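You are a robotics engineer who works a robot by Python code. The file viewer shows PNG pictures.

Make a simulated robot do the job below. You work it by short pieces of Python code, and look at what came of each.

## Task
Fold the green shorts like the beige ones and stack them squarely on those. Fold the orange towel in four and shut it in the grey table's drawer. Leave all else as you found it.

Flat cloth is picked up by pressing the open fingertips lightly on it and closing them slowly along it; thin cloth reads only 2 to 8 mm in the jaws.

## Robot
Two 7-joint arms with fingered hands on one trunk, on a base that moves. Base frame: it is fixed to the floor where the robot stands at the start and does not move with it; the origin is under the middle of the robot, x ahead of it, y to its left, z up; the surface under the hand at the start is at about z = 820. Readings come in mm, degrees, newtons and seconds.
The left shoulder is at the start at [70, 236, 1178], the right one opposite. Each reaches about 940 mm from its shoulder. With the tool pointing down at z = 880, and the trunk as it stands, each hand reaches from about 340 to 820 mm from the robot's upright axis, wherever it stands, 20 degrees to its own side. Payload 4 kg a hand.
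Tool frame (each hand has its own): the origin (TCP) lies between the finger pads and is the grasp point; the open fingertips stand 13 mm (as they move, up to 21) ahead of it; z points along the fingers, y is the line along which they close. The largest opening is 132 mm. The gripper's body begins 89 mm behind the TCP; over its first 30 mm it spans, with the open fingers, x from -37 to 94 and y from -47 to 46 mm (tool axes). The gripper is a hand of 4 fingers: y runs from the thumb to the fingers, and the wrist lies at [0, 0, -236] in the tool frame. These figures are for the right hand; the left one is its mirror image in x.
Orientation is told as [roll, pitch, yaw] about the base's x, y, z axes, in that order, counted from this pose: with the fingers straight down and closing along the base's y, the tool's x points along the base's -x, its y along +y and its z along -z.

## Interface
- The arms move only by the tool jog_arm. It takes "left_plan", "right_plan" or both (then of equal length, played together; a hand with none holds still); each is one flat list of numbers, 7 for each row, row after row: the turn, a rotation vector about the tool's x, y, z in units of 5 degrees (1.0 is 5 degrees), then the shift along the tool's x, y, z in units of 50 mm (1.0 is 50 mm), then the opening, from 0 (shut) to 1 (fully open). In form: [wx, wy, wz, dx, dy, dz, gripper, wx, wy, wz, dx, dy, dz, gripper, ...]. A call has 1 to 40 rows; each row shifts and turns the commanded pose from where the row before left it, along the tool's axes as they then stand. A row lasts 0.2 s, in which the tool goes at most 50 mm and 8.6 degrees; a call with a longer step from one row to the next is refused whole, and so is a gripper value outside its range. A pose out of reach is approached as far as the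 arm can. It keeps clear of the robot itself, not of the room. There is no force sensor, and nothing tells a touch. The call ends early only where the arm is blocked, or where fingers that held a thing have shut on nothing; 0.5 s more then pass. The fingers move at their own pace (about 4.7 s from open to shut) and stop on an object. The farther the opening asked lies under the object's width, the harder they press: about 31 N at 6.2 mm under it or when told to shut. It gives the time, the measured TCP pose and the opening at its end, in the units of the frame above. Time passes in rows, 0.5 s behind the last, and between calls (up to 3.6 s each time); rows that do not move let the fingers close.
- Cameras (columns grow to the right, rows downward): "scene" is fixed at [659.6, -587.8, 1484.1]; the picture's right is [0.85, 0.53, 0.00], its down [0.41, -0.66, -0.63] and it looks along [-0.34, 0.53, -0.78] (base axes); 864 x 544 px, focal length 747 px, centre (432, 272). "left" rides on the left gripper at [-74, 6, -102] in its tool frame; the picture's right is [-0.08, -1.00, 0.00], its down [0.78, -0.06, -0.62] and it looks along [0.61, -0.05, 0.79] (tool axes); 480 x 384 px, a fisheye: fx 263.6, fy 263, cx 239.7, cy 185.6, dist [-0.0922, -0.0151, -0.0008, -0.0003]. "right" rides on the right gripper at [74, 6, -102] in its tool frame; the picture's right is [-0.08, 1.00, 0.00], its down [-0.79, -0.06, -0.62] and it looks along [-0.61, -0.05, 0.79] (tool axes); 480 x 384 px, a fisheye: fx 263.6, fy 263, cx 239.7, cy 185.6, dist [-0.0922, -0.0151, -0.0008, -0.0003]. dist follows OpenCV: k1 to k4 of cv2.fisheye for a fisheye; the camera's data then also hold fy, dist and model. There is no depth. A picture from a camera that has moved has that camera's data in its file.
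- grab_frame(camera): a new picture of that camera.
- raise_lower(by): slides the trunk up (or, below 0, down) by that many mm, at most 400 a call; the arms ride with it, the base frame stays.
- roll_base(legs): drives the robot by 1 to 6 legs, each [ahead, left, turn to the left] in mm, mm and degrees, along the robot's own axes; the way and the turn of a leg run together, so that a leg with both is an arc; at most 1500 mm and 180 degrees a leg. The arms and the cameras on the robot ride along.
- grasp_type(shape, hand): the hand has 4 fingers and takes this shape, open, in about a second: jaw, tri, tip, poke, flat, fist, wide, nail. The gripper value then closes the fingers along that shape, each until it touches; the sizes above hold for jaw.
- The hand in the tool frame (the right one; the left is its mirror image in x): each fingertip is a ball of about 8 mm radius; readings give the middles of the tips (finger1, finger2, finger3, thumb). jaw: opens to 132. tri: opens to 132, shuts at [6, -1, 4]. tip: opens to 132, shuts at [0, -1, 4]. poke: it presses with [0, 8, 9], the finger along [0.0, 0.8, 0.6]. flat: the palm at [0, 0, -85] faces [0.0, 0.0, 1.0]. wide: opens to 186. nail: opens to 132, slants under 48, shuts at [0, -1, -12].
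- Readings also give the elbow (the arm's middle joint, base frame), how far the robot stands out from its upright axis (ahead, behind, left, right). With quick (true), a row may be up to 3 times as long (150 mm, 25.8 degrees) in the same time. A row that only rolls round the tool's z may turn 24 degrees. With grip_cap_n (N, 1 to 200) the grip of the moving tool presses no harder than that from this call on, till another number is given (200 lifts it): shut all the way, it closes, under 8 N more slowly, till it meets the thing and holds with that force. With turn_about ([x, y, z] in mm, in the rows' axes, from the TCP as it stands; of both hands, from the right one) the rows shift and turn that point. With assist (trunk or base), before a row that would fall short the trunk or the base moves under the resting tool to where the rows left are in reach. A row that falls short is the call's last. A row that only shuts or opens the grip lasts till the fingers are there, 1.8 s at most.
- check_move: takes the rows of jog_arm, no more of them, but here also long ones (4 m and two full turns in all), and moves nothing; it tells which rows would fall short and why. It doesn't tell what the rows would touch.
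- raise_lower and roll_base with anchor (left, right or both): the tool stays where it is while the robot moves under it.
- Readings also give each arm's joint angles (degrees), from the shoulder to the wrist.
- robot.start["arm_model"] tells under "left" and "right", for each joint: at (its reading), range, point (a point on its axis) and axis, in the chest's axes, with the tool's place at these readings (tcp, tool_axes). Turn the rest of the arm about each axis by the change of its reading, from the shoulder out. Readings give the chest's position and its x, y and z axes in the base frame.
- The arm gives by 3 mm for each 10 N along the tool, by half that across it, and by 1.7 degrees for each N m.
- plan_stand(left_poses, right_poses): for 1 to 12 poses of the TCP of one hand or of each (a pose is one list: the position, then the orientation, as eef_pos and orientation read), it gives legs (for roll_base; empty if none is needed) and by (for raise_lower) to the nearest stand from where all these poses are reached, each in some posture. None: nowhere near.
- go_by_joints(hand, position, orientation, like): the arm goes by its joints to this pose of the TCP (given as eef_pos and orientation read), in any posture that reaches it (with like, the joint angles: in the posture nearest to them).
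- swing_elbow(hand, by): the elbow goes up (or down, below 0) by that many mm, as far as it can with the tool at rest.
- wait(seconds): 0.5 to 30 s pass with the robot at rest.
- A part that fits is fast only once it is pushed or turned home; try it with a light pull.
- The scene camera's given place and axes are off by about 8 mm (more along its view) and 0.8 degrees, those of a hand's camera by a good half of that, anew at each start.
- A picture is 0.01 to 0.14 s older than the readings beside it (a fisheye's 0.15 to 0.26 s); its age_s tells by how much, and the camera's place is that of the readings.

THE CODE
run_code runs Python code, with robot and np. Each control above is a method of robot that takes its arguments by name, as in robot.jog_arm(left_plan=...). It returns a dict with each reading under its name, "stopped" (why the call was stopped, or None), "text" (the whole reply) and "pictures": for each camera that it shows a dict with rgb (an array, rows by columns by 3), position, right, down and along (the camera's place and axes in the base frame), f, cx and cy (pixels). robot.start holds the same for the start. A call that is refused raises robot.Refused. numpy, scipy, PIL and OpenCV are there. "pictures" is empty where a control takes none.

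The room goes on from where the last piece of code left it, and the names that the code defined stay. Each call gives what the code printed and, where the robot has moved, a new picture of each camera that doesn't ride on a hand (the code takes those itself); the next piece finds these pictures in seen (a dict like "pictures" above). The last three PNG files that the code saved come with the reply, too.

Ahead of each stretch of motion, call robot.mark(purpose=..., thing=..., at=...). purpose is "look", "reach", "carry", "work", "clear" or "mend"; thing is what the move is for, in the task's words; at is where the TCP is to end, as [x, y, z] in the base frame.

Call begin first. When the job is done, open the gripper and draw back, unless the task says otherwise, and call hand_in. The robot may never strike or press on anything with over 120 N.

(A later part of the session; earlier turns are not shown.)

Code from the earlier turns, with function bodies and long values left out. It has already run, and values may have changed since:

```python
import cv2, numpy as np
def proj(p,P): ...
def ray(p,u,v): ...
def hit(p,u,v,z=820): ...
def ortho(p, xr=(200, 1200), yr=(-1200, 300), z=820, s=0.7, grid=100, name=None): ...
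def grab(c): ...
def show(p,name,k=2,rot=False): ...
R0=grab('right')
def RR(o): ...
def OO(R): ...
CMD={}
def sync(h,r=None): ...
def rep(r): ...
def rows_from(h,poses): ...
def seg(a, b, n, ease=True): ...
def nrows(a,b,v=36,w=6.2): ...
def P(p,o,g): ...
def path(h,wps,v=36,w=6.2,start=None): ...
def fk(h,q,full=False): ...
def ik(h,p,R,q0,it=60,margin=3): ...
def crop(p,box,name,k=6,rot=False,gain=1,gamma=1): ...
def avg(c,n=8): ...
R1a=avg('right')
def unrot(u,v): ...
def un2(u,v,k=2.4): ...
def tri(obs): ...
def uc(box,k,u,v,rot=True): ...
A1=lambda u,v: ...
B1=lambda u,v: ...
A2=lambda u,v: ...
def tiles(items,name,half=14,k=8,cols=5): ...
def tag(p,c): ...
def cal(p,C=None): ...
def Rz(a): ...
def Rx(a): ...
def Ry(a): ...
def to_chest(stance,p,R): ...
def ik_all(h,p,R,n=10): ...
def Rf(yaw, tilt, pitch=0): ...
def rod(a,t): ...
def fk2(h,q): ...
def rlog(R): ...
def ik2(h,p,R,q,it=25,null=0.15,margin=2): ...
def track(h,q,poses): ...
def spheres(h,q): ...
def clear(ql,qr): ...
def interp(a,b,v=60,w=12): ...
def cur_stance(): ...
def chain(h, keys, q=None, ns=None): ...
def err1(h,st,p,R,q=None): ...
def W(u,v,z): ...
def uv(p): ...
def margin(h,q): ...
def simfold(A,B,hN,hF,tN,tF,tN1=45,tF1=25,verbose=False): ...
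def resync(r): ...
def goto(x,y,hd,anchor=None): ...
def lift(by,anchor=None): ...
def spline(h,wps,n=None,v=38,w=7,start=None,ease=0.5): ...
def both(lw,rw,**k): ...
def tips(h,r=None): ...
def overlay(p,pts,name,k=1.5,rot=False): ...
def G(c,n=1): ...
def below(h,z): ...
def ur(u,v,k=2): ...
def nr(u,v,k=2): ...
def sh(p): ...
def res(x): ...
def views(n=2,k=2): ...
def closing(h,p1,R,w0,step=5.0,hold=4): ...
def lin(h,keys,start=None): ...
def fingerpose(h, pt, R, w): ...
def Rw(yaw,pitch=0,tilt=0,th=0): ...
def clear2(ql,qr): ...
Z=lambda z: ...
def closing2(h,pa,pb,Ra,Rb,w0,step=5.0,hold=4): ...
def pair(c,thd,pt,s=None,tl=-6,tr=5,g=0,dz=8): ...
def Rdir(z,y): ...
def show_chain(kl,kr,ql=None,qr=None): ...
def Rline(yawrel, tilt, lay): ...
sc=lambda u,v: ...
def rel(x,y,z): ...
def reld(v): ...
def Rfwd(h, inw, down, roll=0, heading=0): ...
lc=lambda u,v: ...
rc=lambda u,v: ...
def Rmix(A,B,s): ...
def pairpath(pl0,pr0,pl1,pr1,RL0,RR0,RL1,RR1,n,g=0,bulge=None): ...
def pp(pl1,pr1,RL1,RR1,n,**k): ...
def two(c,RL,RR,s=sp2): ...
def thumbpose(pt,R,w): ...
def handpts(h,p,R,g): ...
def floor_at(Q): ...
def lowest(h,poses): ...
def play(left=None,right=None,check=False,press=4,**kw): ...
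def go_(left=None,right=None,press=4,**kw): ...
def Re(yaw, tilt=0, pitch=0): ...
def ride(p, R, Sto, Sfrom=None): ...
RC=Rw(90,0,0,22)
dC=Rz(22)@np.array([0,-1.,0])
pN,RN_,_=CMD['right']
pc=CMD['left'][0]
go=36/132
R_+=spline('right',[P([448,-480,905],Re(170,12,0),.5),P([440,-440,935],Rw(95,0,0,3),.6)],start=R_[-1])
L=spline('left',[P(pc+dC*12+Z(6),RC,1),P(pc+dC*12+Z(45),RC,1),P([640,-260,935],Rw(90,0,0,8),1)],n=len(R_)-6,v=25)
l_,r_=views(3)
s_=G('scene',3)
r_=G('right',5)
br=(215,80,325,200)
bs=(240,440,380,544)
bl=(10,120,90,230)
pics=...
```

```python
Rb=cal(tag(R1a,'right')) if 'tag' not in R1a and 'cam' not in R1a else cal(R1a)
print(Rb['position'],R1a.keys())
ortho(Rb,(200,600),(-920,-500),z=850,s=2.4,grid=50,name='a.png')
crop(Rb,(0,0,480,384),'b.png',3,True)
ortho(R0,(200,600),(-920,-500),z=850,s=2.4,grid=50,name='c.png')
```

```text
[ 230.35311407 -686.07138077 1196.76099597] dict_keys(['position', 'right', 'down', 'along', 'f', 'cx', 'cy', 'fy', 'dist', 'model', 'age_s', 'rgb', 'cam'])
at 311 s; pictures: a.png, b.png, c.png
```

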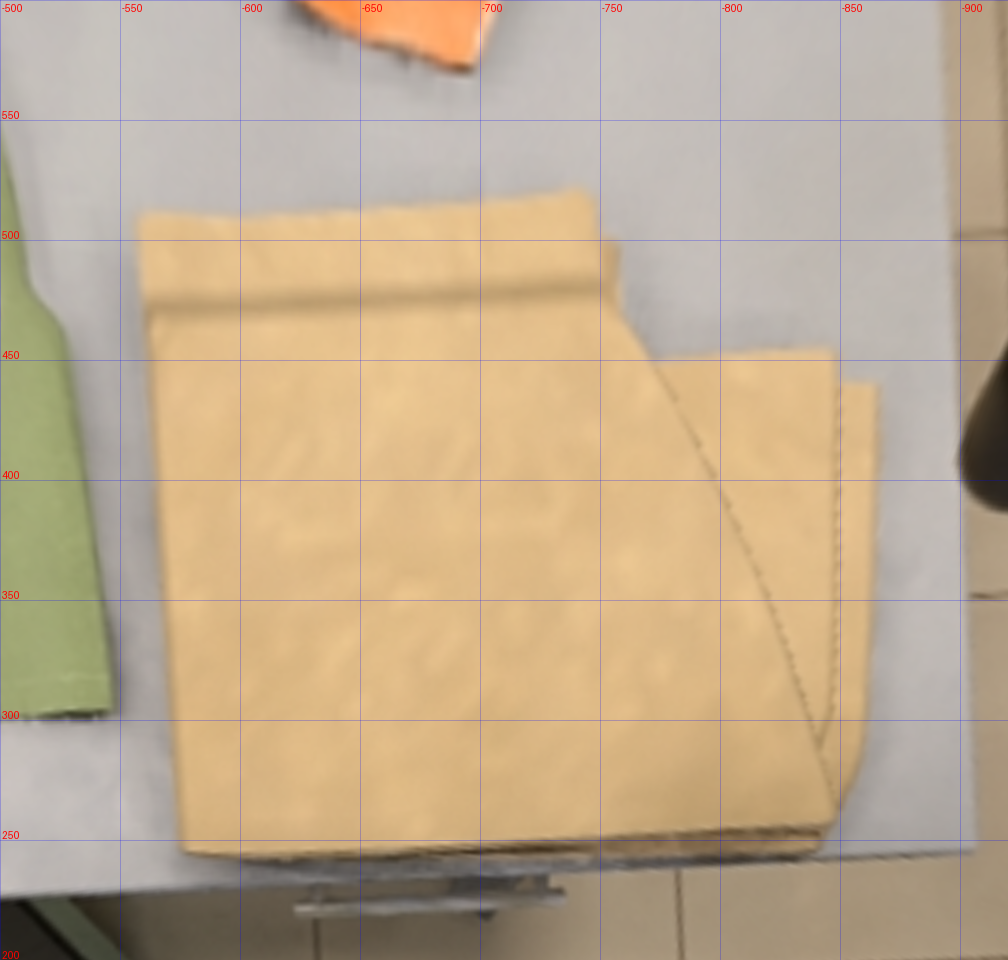

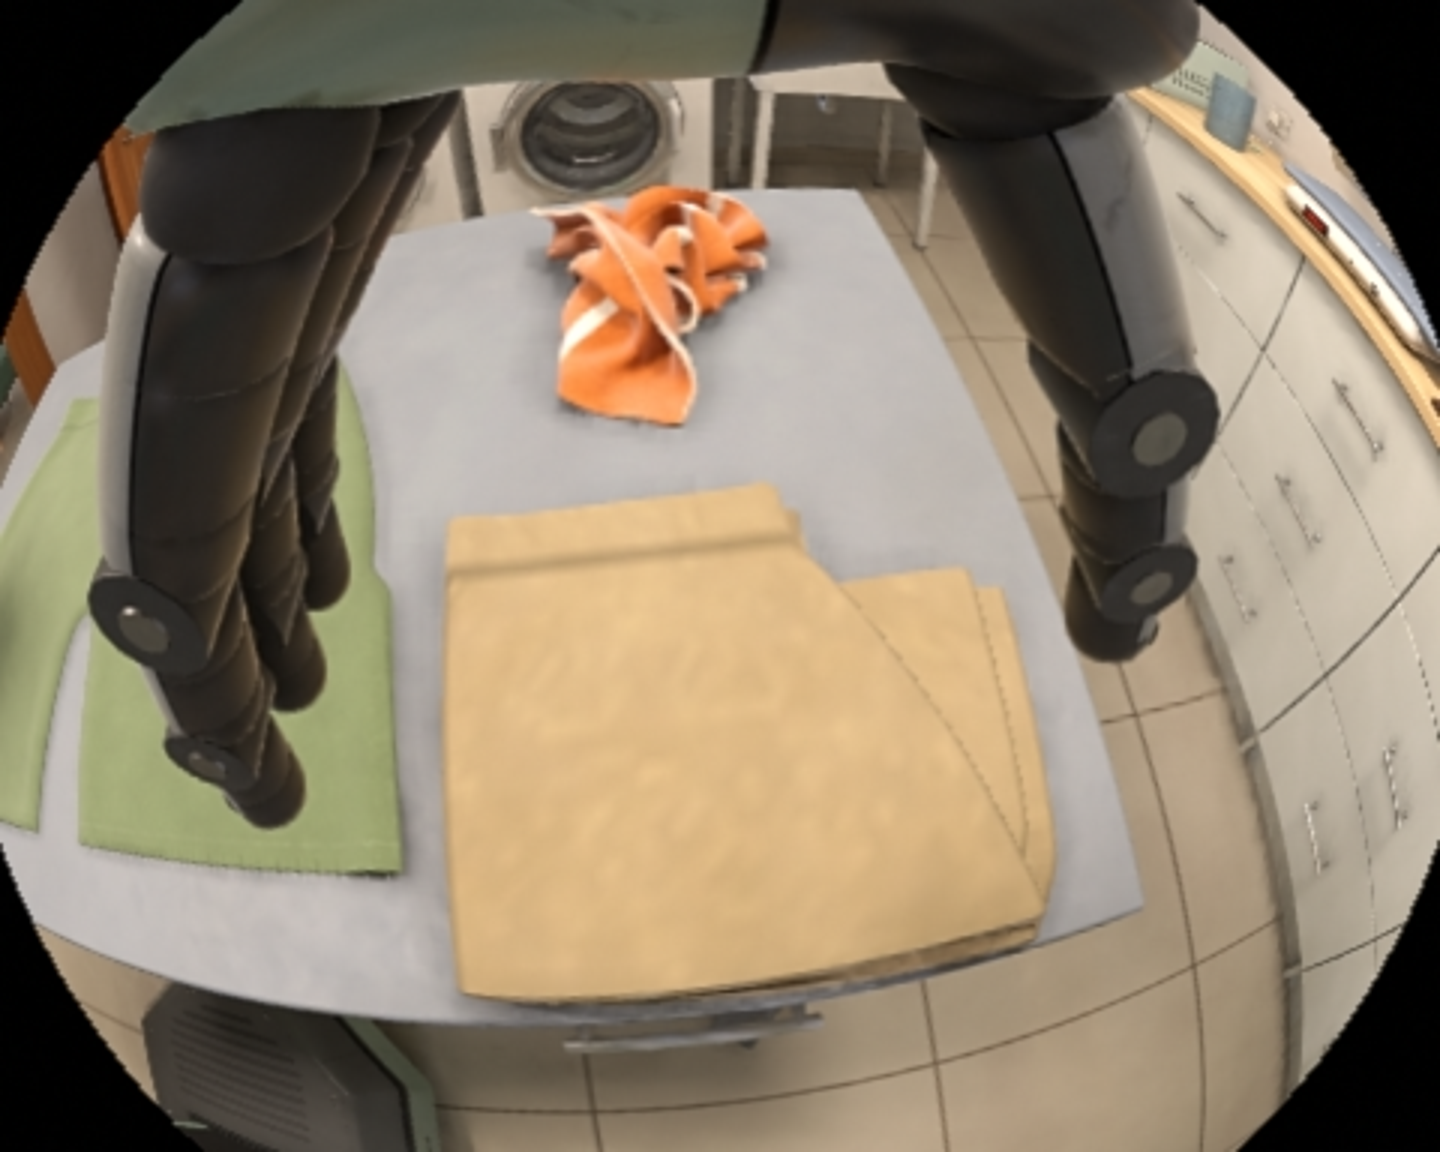

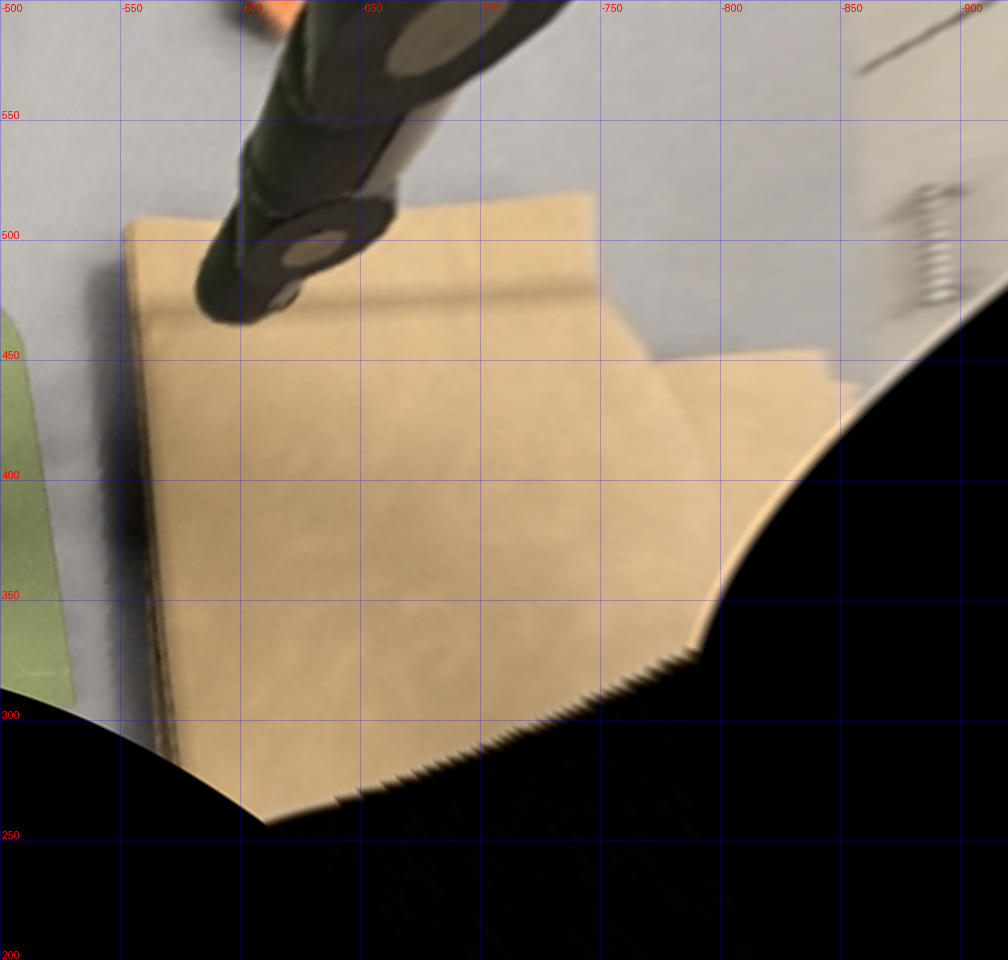

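```python
robot.mark(purpose='mend',thing='folded hem corner of the green shorts',at=[350,-470,857])
RH=Rw(95,0,0,3); g=CMD['right'][2]
R_=spline('right',[P([402,-368,885],RH,g),P([399,-364,858],RH,g)],v=25)
R_+=lin('right',[(P([350,-470,857],RH,g),8)],start=R_[-1])
R_+=spline('right',[P([350,-482,880],RH,g),P([440,-450,935],Rw(90,0,0,3),g)],start=R_[-1])
r=go_(right=R_)
l_,r_=views(3); s_=G('scene',3)
ortho(r_,(250,900),(-550,50),z=836,s=1.4,grid=50,name='a.png')
```

```text
right lowest clearance 22.0 at row 13
every row is in reach
right fingertips at the last pose, as now bent (base frame): [[393.0, -477.0, 930.0], [392.0, -454.0, 929.0], [391.0, -431.0, 929.0], [488.0, -449.0, 931.0]]
t 315.0 stopped: None
  left [639.1, -260.7, 935.2] [-0.2, 0.0, 98.0] w 131.3 elb [592.9, 7.7, 1324.0] q [107.8, 68.4, -119.8, 123.2, -75.5, -2.1, 5.0] | cmd err [-0.9 -0.7  0.2]
  right [439.3, -451.1, 934.2] [0.1, -0.1, 93.1] w 78.3 elb [342.0, -697.1, 1354.0] q [102.2, -4.8, -108.6, 109.8, -67.5, 4.9, -13.6] | cmd err [-0.7 -1.1 -0.8]
  base [102.0, -322.5, -34.5] chest [107.6, -322.2, 1291.1]
at 315 s; pictures: scene, v.png, a.png
```

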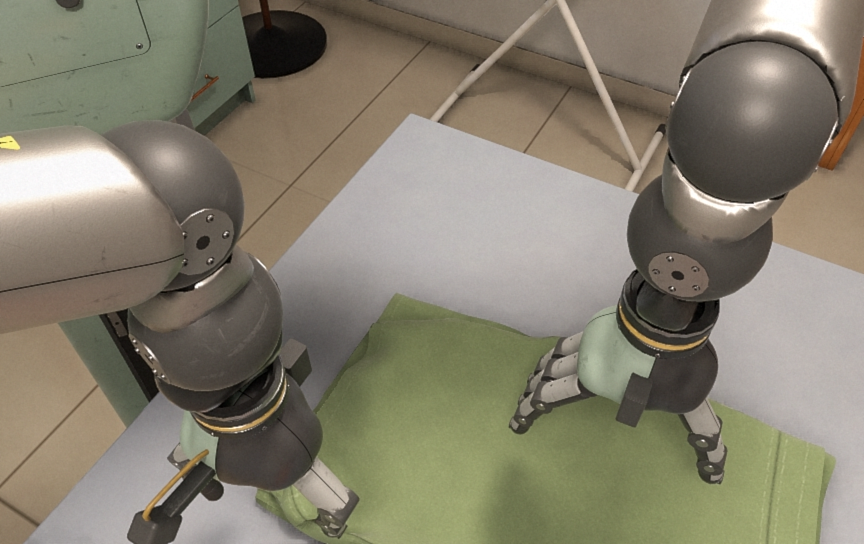

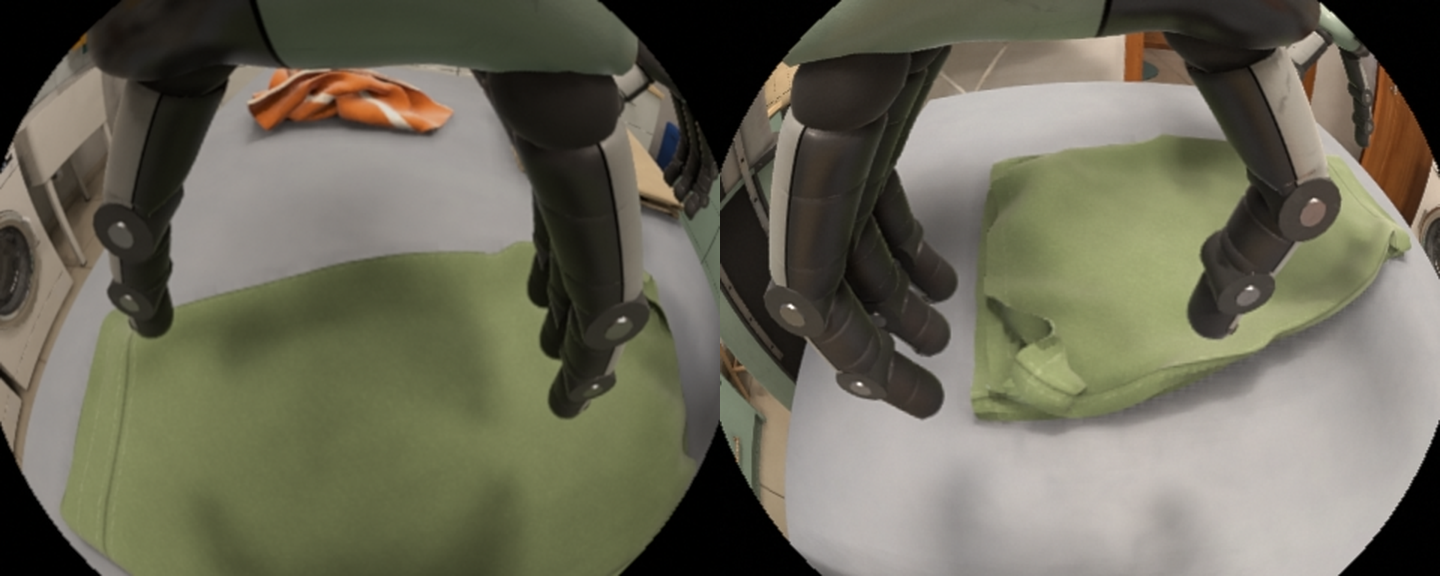

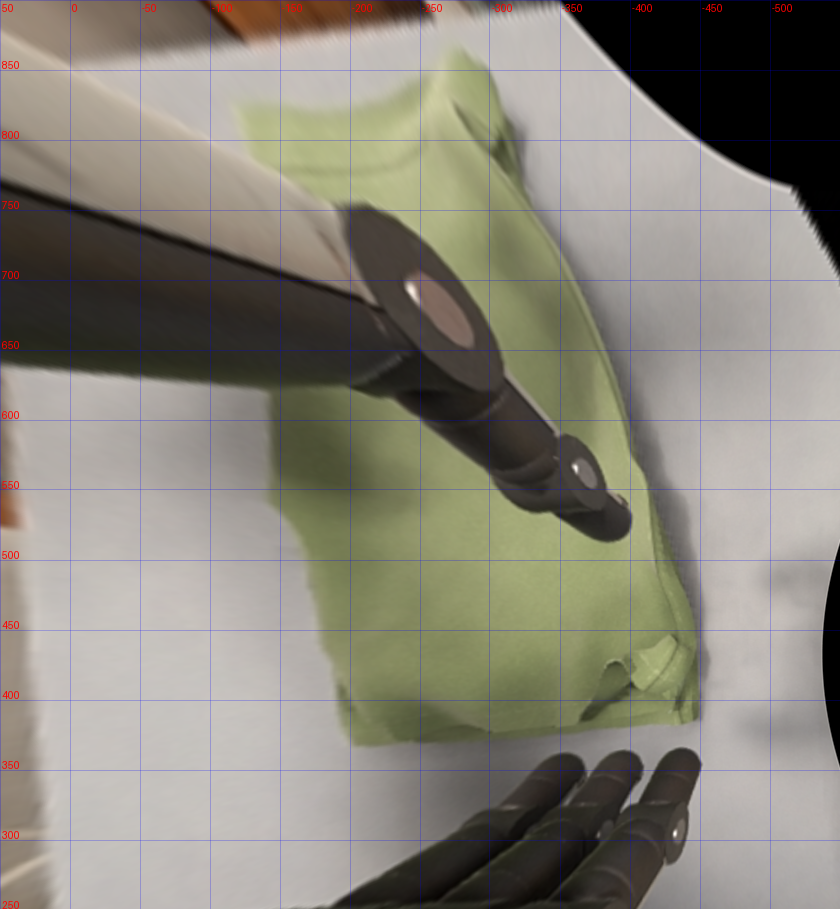

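```python
robot.mark(purpose='reach',thing='cross-fold line of the green shorts',at=[555,-165,840])
goto(-10,-305,4)
g110=110/132
ML=np.array([555.5,-166,0]); MR=np.array([570.5,-380,0]); RM=Rw(90,0,0,4)
pl=both([P(ML+[-30,25,915],Rw(95,0,0,4),g110),P(ML+Z(880),RM,g110)],[P(MR+[-35,15,915],Rw(95,0,0,4),g110),P(MR+Z(885),RM,g110)])
r=go_(**pl)
l_,r_=views(3); s_=G('scene',3)
ortho(l_,(330,880),(-480,-60),z=830,s=1.7,grid=50,name='o.png')
ortho(r_,(330,880),(-480,-60),z=837,s=1.7,grid=50,name='a.png')
```

```text
t 317.7 stopped: None
  left [369.6, 78.2, 935.6] [-0.1, 0.0, 136.6] w 131.3 elb [165.0, 260.0, 1323.0] q [107.8, 68.5, -119.7, 123.1, -75.5, -2.0, 4.8] | cmd err [0. 0. 0.]
  right [332.3, -195.3, 935.0] [0.1, 0.0, 131.8] w 78.3 elb [409.9, -448.0, 1355.0] q [102.3, -4.8, -108.6, 109.8, -67.5, 5.0, -13.6] | cmd err [0. 0. 0.]
  base [-7.1, -304.9, 4.6] chest [-7.4, -302.1, 1291.3]
left lowest clearance 45.0 at row 9
right lowest clearance 50.0 at row 9
every row is in reach
left fingertips at the last pose, as now bent (base frame): [[480.0, -149.0, 874.0], [482.0, -172.0, 874.0], [484.0, -195.0, 874.0], [632.0, -161.0, 876.0]]
right fingertips at the last pose, as now bent (base frame): [[525.0, -407.0, 880.0], [524.0, -384.0, 879.0], [522.0, -361.0, 879.0], [619.0, -377.0, 881.0]]
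t 320.7 stopped: None
  left [555.6, -166.5, 879.5] [0.1, 0.0, 94.0] w 108.0 elb [376.2, 28.1, 1308.0] q [95.1, 15.4, -117.2, 80.9, -65.1, 8.7, -24.4] | cmd err [ 0.1 -0.5 -0.5]
  right [570.2, -380.2, 884.6] [0.1, -0.1, 94.0] w 109.3 elb [420.1, -596.0, 1319.0] q [97.2, 19.3, -119.4, 84.4, -63.5, 9.2, -23.9] | cmd err [-0.3 -0.2 -0.4]
  base [-7.1, -304.9, 4.6] chest [-4.9, -304.5, 1291.4]
at 321 s; pictures: scene, v.png, o.png, a.png
```

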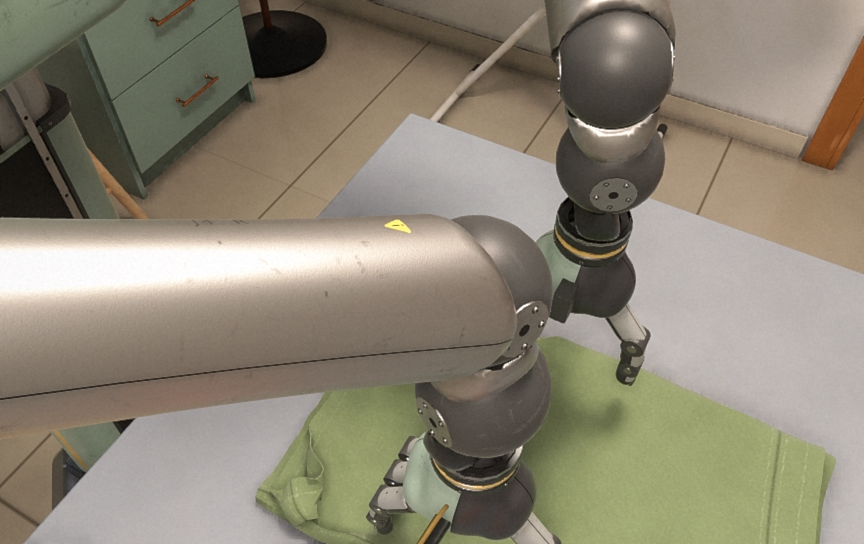

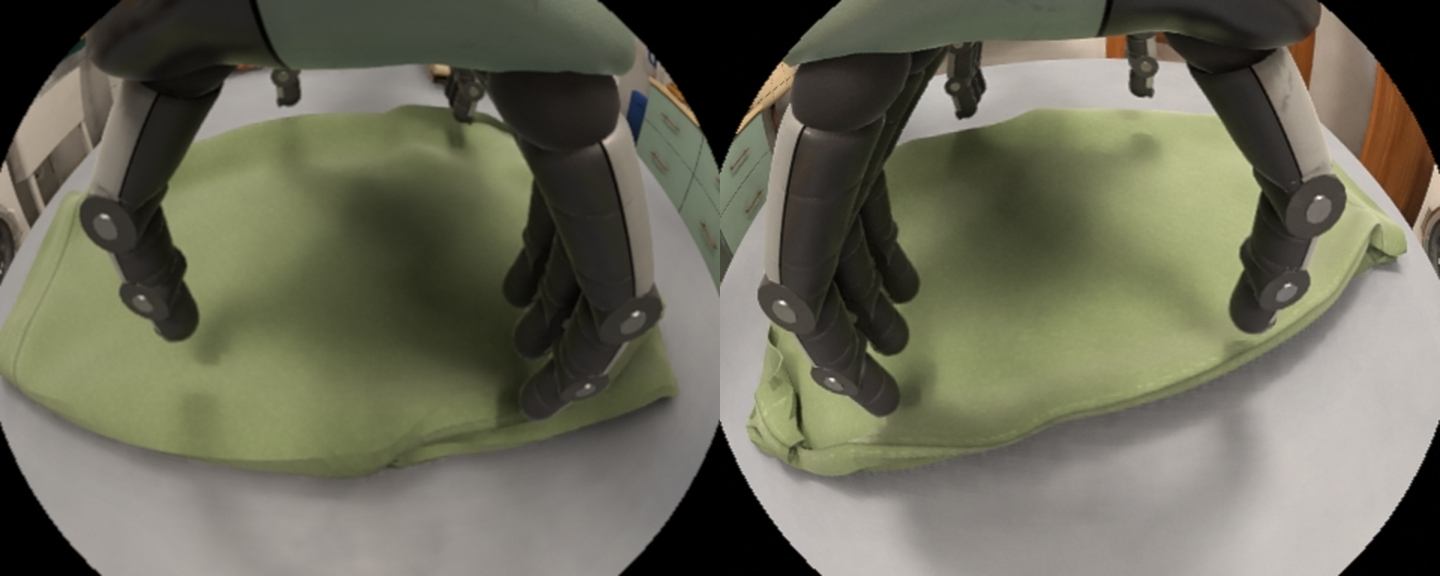

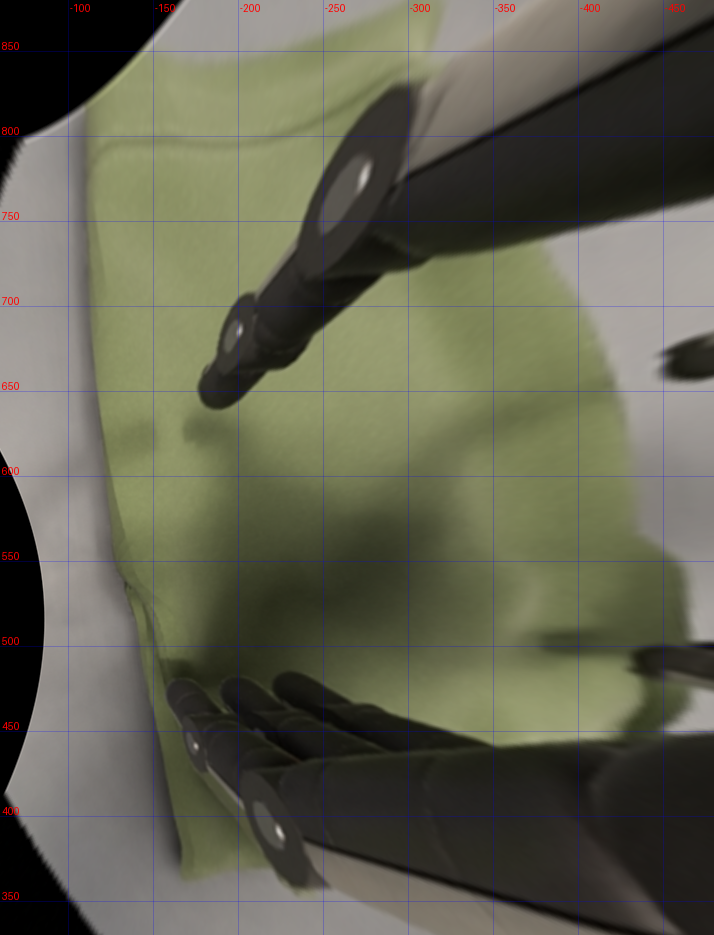

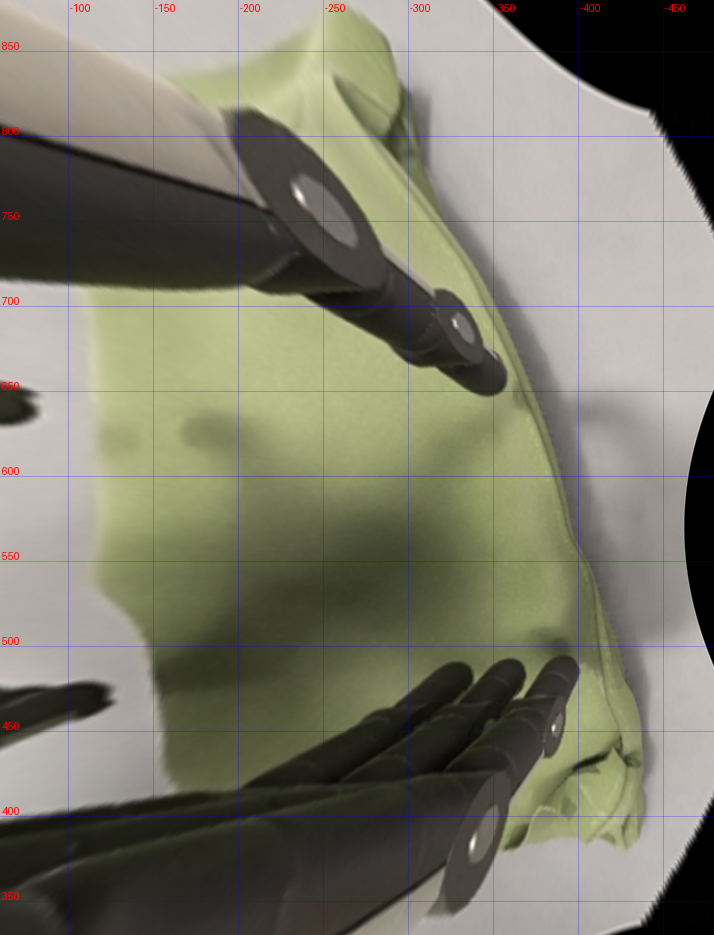

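```python
ML=np.array([556,-174,0.]); MR=np.array([569,-360,0.])
pl=both([P(ML+Z(858),RM,g110),P(ML+Z(840),RM,g110)],[P(MR+Z(864),RM,g110),P(MR+Z(846),RM,g110)],v=10,ease=0.7)
r=go_(**pl); print(r['left_fingertips'],r['right_fingertips'])
l_,r_=views(2)
```

```text
left lowest clearance 5.0 at row 5
right lowest clearance 11.0 at row 5
every row is in reach
left fingertips at the last pose, as now bent (base frame): [[492.0, -156.0, 834.0], [494.0, -179.0, 834.0], [495.0, -202.0, 834.0], [620.0, -170.0, 835.0]]
right fingertips at the last pose, as now bent (base frame): [[508.0, -388.0, 840.0], [506.0, -365.0, 841.0], [505.0, -342.0, 841.0], [634.0, -356.0, 843.0]]
t 322.2 stopped: None
  left [556.3, -174.0, 840.2] [0.1, -0.1, 94.0] w 108.0 elb [380.0, 13.0, 1280.9] q [90.8, 12.9, -118.6, 76.4, -62.5, 7.0, -25.6] | cmd err [0.3 0.  0.2]
  right [568.8, -360.4, 846.7] [0.0, -0.1, 94.0] w 109.3 elb [425.1, -572.1, 1292.1] q [92.7, 15.4, -120.1, 79.6, -61.3, 7.5, -23.9] | cmd err [-0.2 -0.4  0.7]
  base [-7.1, -304.9, 4.6] chest [-5.1, -304.6, 1291.5]
[[-23.6, 63.3, 4.9], [-0.6, 63.3, 5.0], [23.1, 62.9, 4.9], [-0.1, -64.1, 4.3]] [[23.3, 62.9, 4.8], [0.1, 63.2, 4.9], [-22.4, 62.9, 4.6], [-0.3, -64.7, 3.0]]
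at 322 s; pictures: scene, v.png
```

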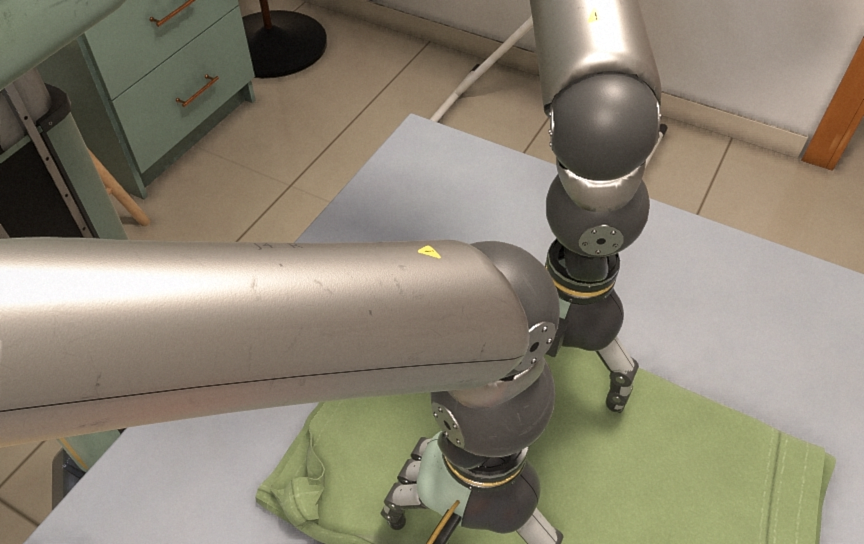

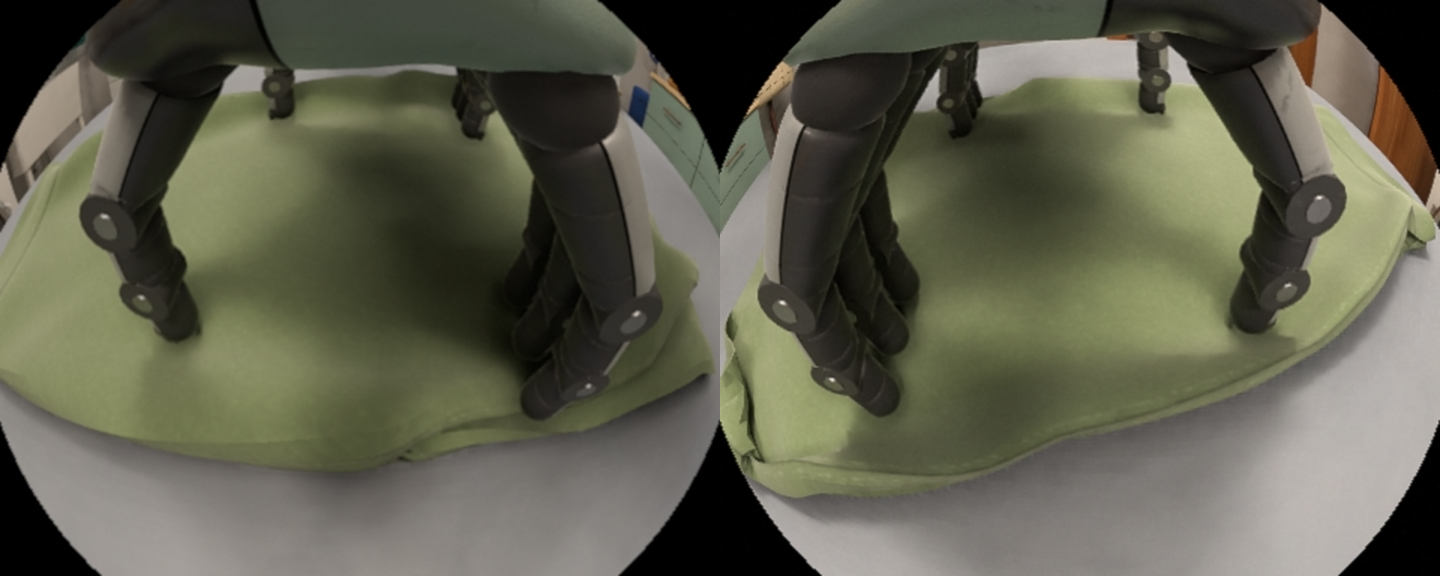

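```python
r=play(left=lin('left',[(P(ML+Z(836),RM,g110),2)]),right=lin('right',[(P(MR+Z(842.5),RM,g110),2)]))
el=r['left_eef_pos'][2]-836; er=r['right_eef_pos'][2]-842.5
print(el,er,r['left_fingertips'],r['right_fingertips'])
zl=836-(1.5 if el<1.5 else 0); zr=842.5-(1.5 if er<1.5 else 0)
robot.mark(purpose='work',thing='pinch the green shorts along the cross-fold line',at=[556,-174,836])
r=play(left=closing('left',ML+Z(zl),RM,110,step=5,hold=5),right=closing('right',MR+Z(zr),RM,110,step=5,hold=5),grip_cap_n=14)
print(r['left_fingertips'],r['right_fingertips'])
l_,r_=views(3)
```

```text
t 323.1 stopped: None
  left [556.4, -174.3, 837.9] [0.2, -0.1, 94.0] w 109.8 elb [380.0, 11.9, 1280.0] q [90.5, 12.6, -118.7, 75.7, -62.4, 7.2, -25.8] | cmd err [ 0.4 -0.3  1.9]
  right [569.0, -360.3, 845.2] [-0.1, -0.1, 94.0] w 109.6 elb [425.0, -570.9, 1291.0] q [92.5, 15.2, -120.1, 79.2, -61.2, 7.4, -24.1] | cmd err [ 0.  -0.3  2.7]
  base [-7.1, -304.9, 4.6] chest [-6.1, -304.8, 1291.2]
1.8999999999999773 2.7000000000000455 [[-23.6, 63.3, 4.9], [-0.6, 63.3, 5.0], [23.1, 62.9, 4.9], [-0.5, -65.1, 3.4]] [[23.3, 62.9, 4.8], [0.1, 63.2, 4.9], [-22.4, 62.9, 4.6], [-0.3, -64.7, 3.0]]
t 334.1 stopped: None
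  left [556.3, -174.8, 838.3] [0.0, 0.0, 94.0] w 11.7 elb [380.0, 11.9, 1280.0] q [90.5, 12.7, -118.6, 75.9, -62.3, 7.0, -25.7] | cmd err [ 0.3 -0.8  2.3]
  right [568.6, -359.0, 845.8] [0.0, -0.2, 94.1] w 16.9 elb [425.0, -570.9, 1291.0] q [92.5, 15.1, -120.1, 79.1, -61.1, 7.7, -24.2] | cmd err [-0.4  1.   3.3]
  base [-7.1, -304.9, 4.6] chest [-6.6, -304.6, 1291.1]
[[-23.1, 12.6, 3.5], [-0.3, 13.3, 5.4], [22.7, 11.5, 3.9], [-0.1, -9.6, 1.4]] [[23.4, 13.9, 4.6], [0.1, 14.4, 2.9], [-23.1, 14.6, 3.4], [0.0, -12.3, 0.8]]
at 334 s; pictures: scene, v.png
```

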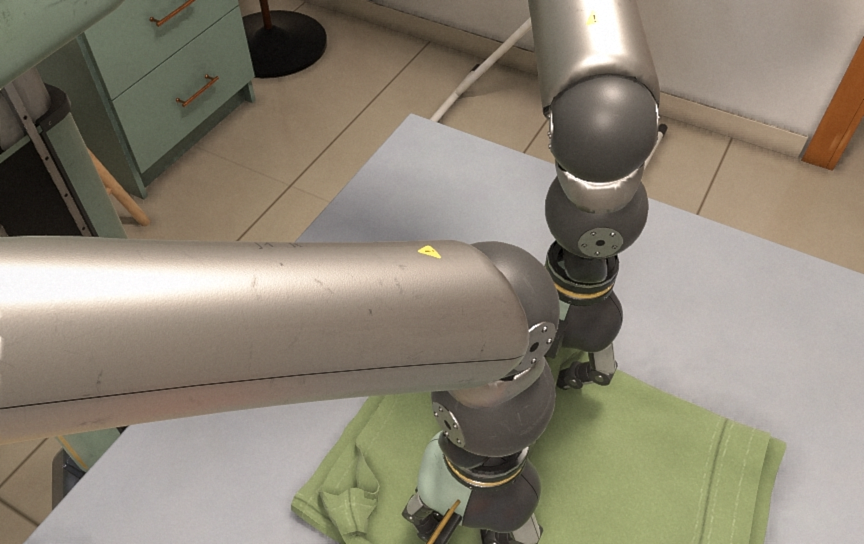

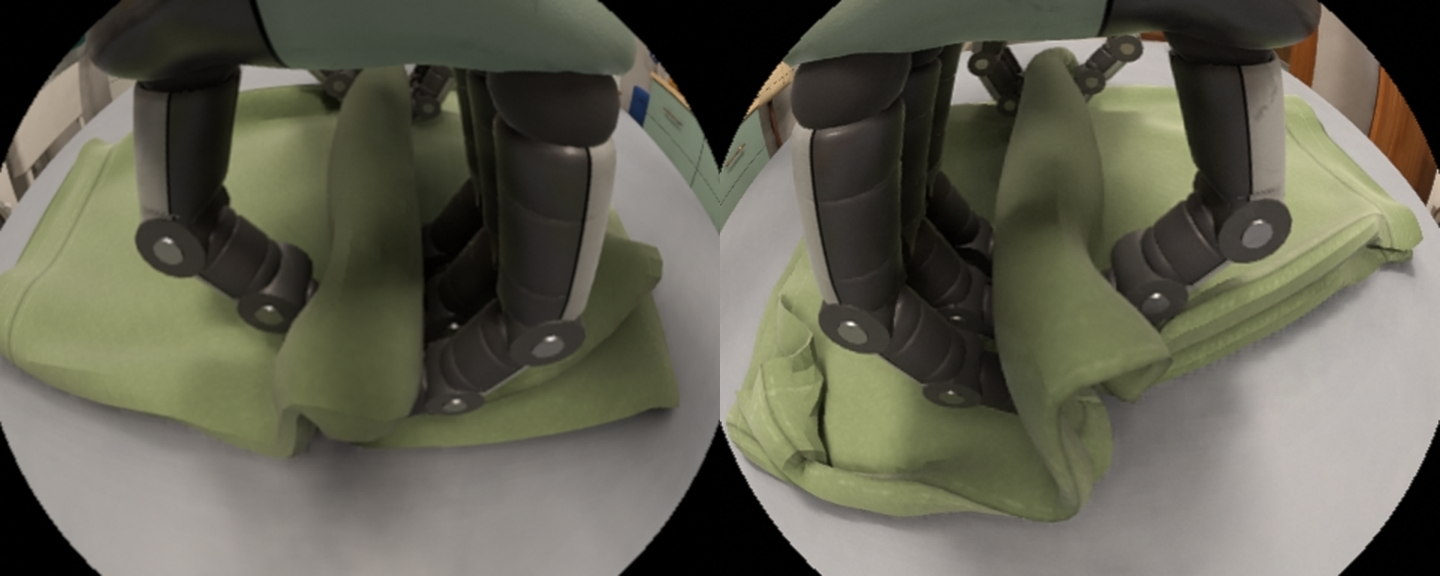

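```python
robot.mark(purpose='carry',thing='green shorts',at=[556,-174,1110])
def pairM(c,th,pitch,g=0,sp=186.5,dz=6.5):
    v=Rz(th)@[0,1,0]; c=np.asarray(c,float); R=Rw(90,pitch,0,th)
    return P(c+v*sp/2,R,g),P(c-v*sp/2+Z(dz),R,g)
c0=(ML+MR)/2
ks=[pairM(c0+Z(900),4,-3),pairM(c0+Z(1000),4,-15),pairM(c0+Z(1112),3.8,-32)]
pl=both([k[0] for k in ks],[k[1] for k in ks],v=24); print(len(pl['left']))
r=go_(**pl); print(r['left_fingertips'],r['right_fingertips'])
l_,r_=views(3); s_=G('scene',3)
```

```text
12
left lowest clearance 14.8 at row 1
right lowest clearance 21.3 at row 1
every row is in reach
left fingertips at the last pose, as now bent (base frame): [[546.0, -152.0, 1101.0], [548.0, -175.0, 1100.0], [550.0, -198.0, 1102.0], [566.0, -174.0, 1115.0]]
right fingertips at the last pose, as now bent (base frame): [[561.0, -385.0, 1108.0], [558.0, -362.0, 1107.0], [557.0, -339.0, 1107.0], [580.0, -360.0, 1124.0]]
t 336.9 stopped: None
  left [556.5, -174.3, 1111.9] [-32.0, -0.3, 93.8] w 9.5 elb [313.0, 71.9, 1461.0] q [122.8, 24.0, -111.4, 116.5, -70.5, -8.7, 0.0] | cmd err [ 0.2 -0.3 -0.1]
  right [568.1, -360.0, 1119.0] [-31.8, 0.1, 93.6] w 11.2 elb [363.0, -639.9, 1462.1] q [123.7, 26.4, -111.0, 117.8, -71.8, -7.9, 0.7] | cmd err [-0.6  0.   0.5]
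  base [-7.1, -304.9, 4.6] chest [-6.4, -304.3, 1291.4]
[[-23.3, 9.4, 3.6], [0.3, 12.7, 5.3], [22.9, 10.2, 4.3], [-0.4, -11.2, 2.6]] [[23.6, 12.1, 3.9], [0.2, 14.2, 4.6], [-23.4, 13.6, 4.0], [-0.4, -10.9, 2.1]]
at 337 s; pictures: scene, v.png
```

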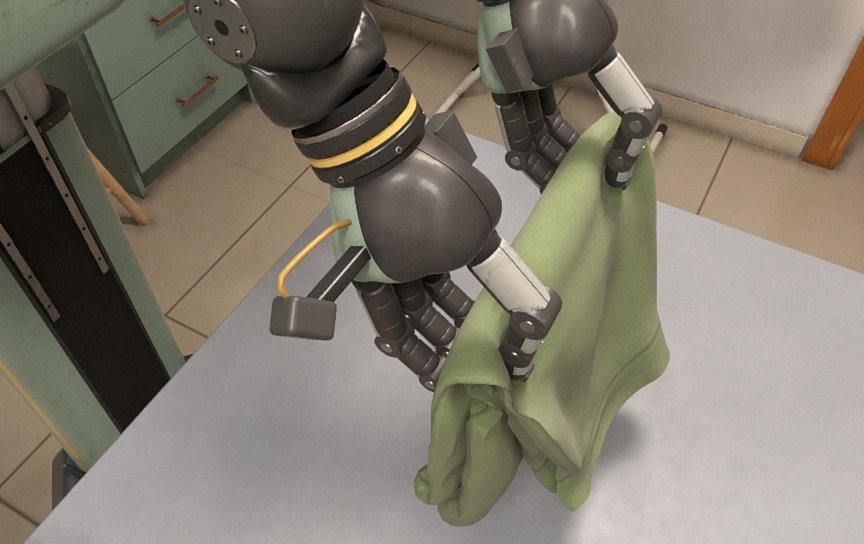

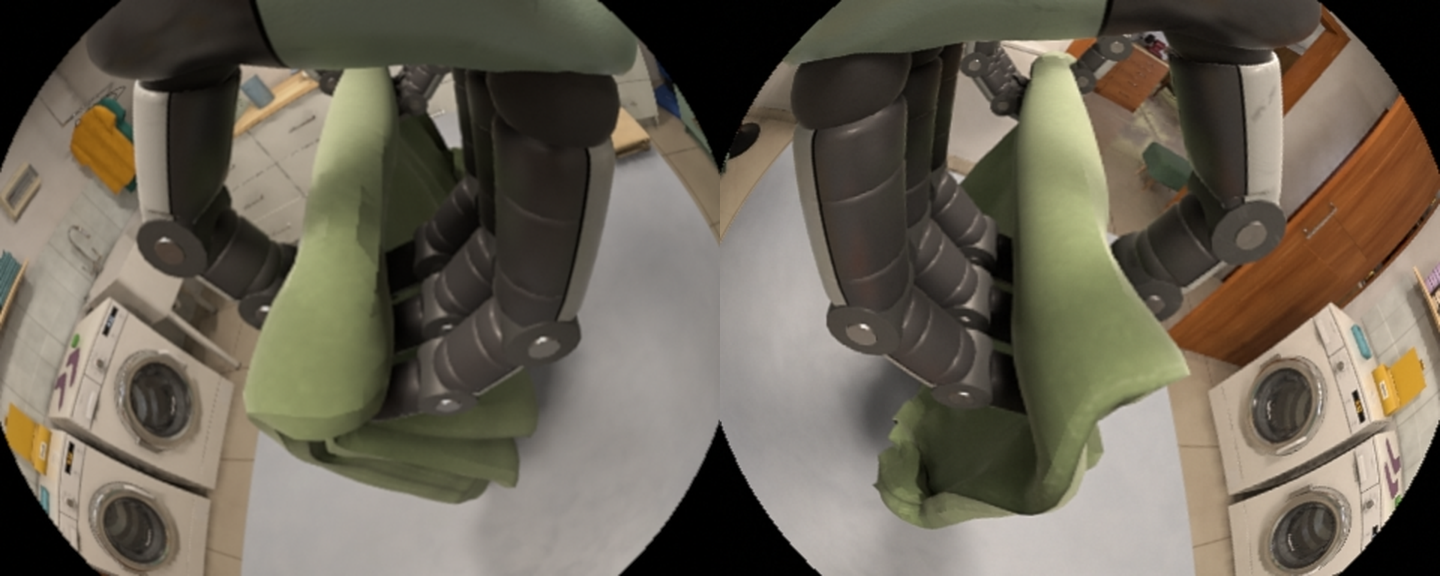

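```python
crop(s_,(380,90,720,544),'a.png',2.6,gamma=0.75)
crop(r_,(150,10,400,200),'b.png',5,True,gamma=0.7)
crop(l_,(90,30,340,200),'c.png',5,True,gamma=0.7)
```

```text
at 337 s; pictures: a.png, b.png, c.png
```

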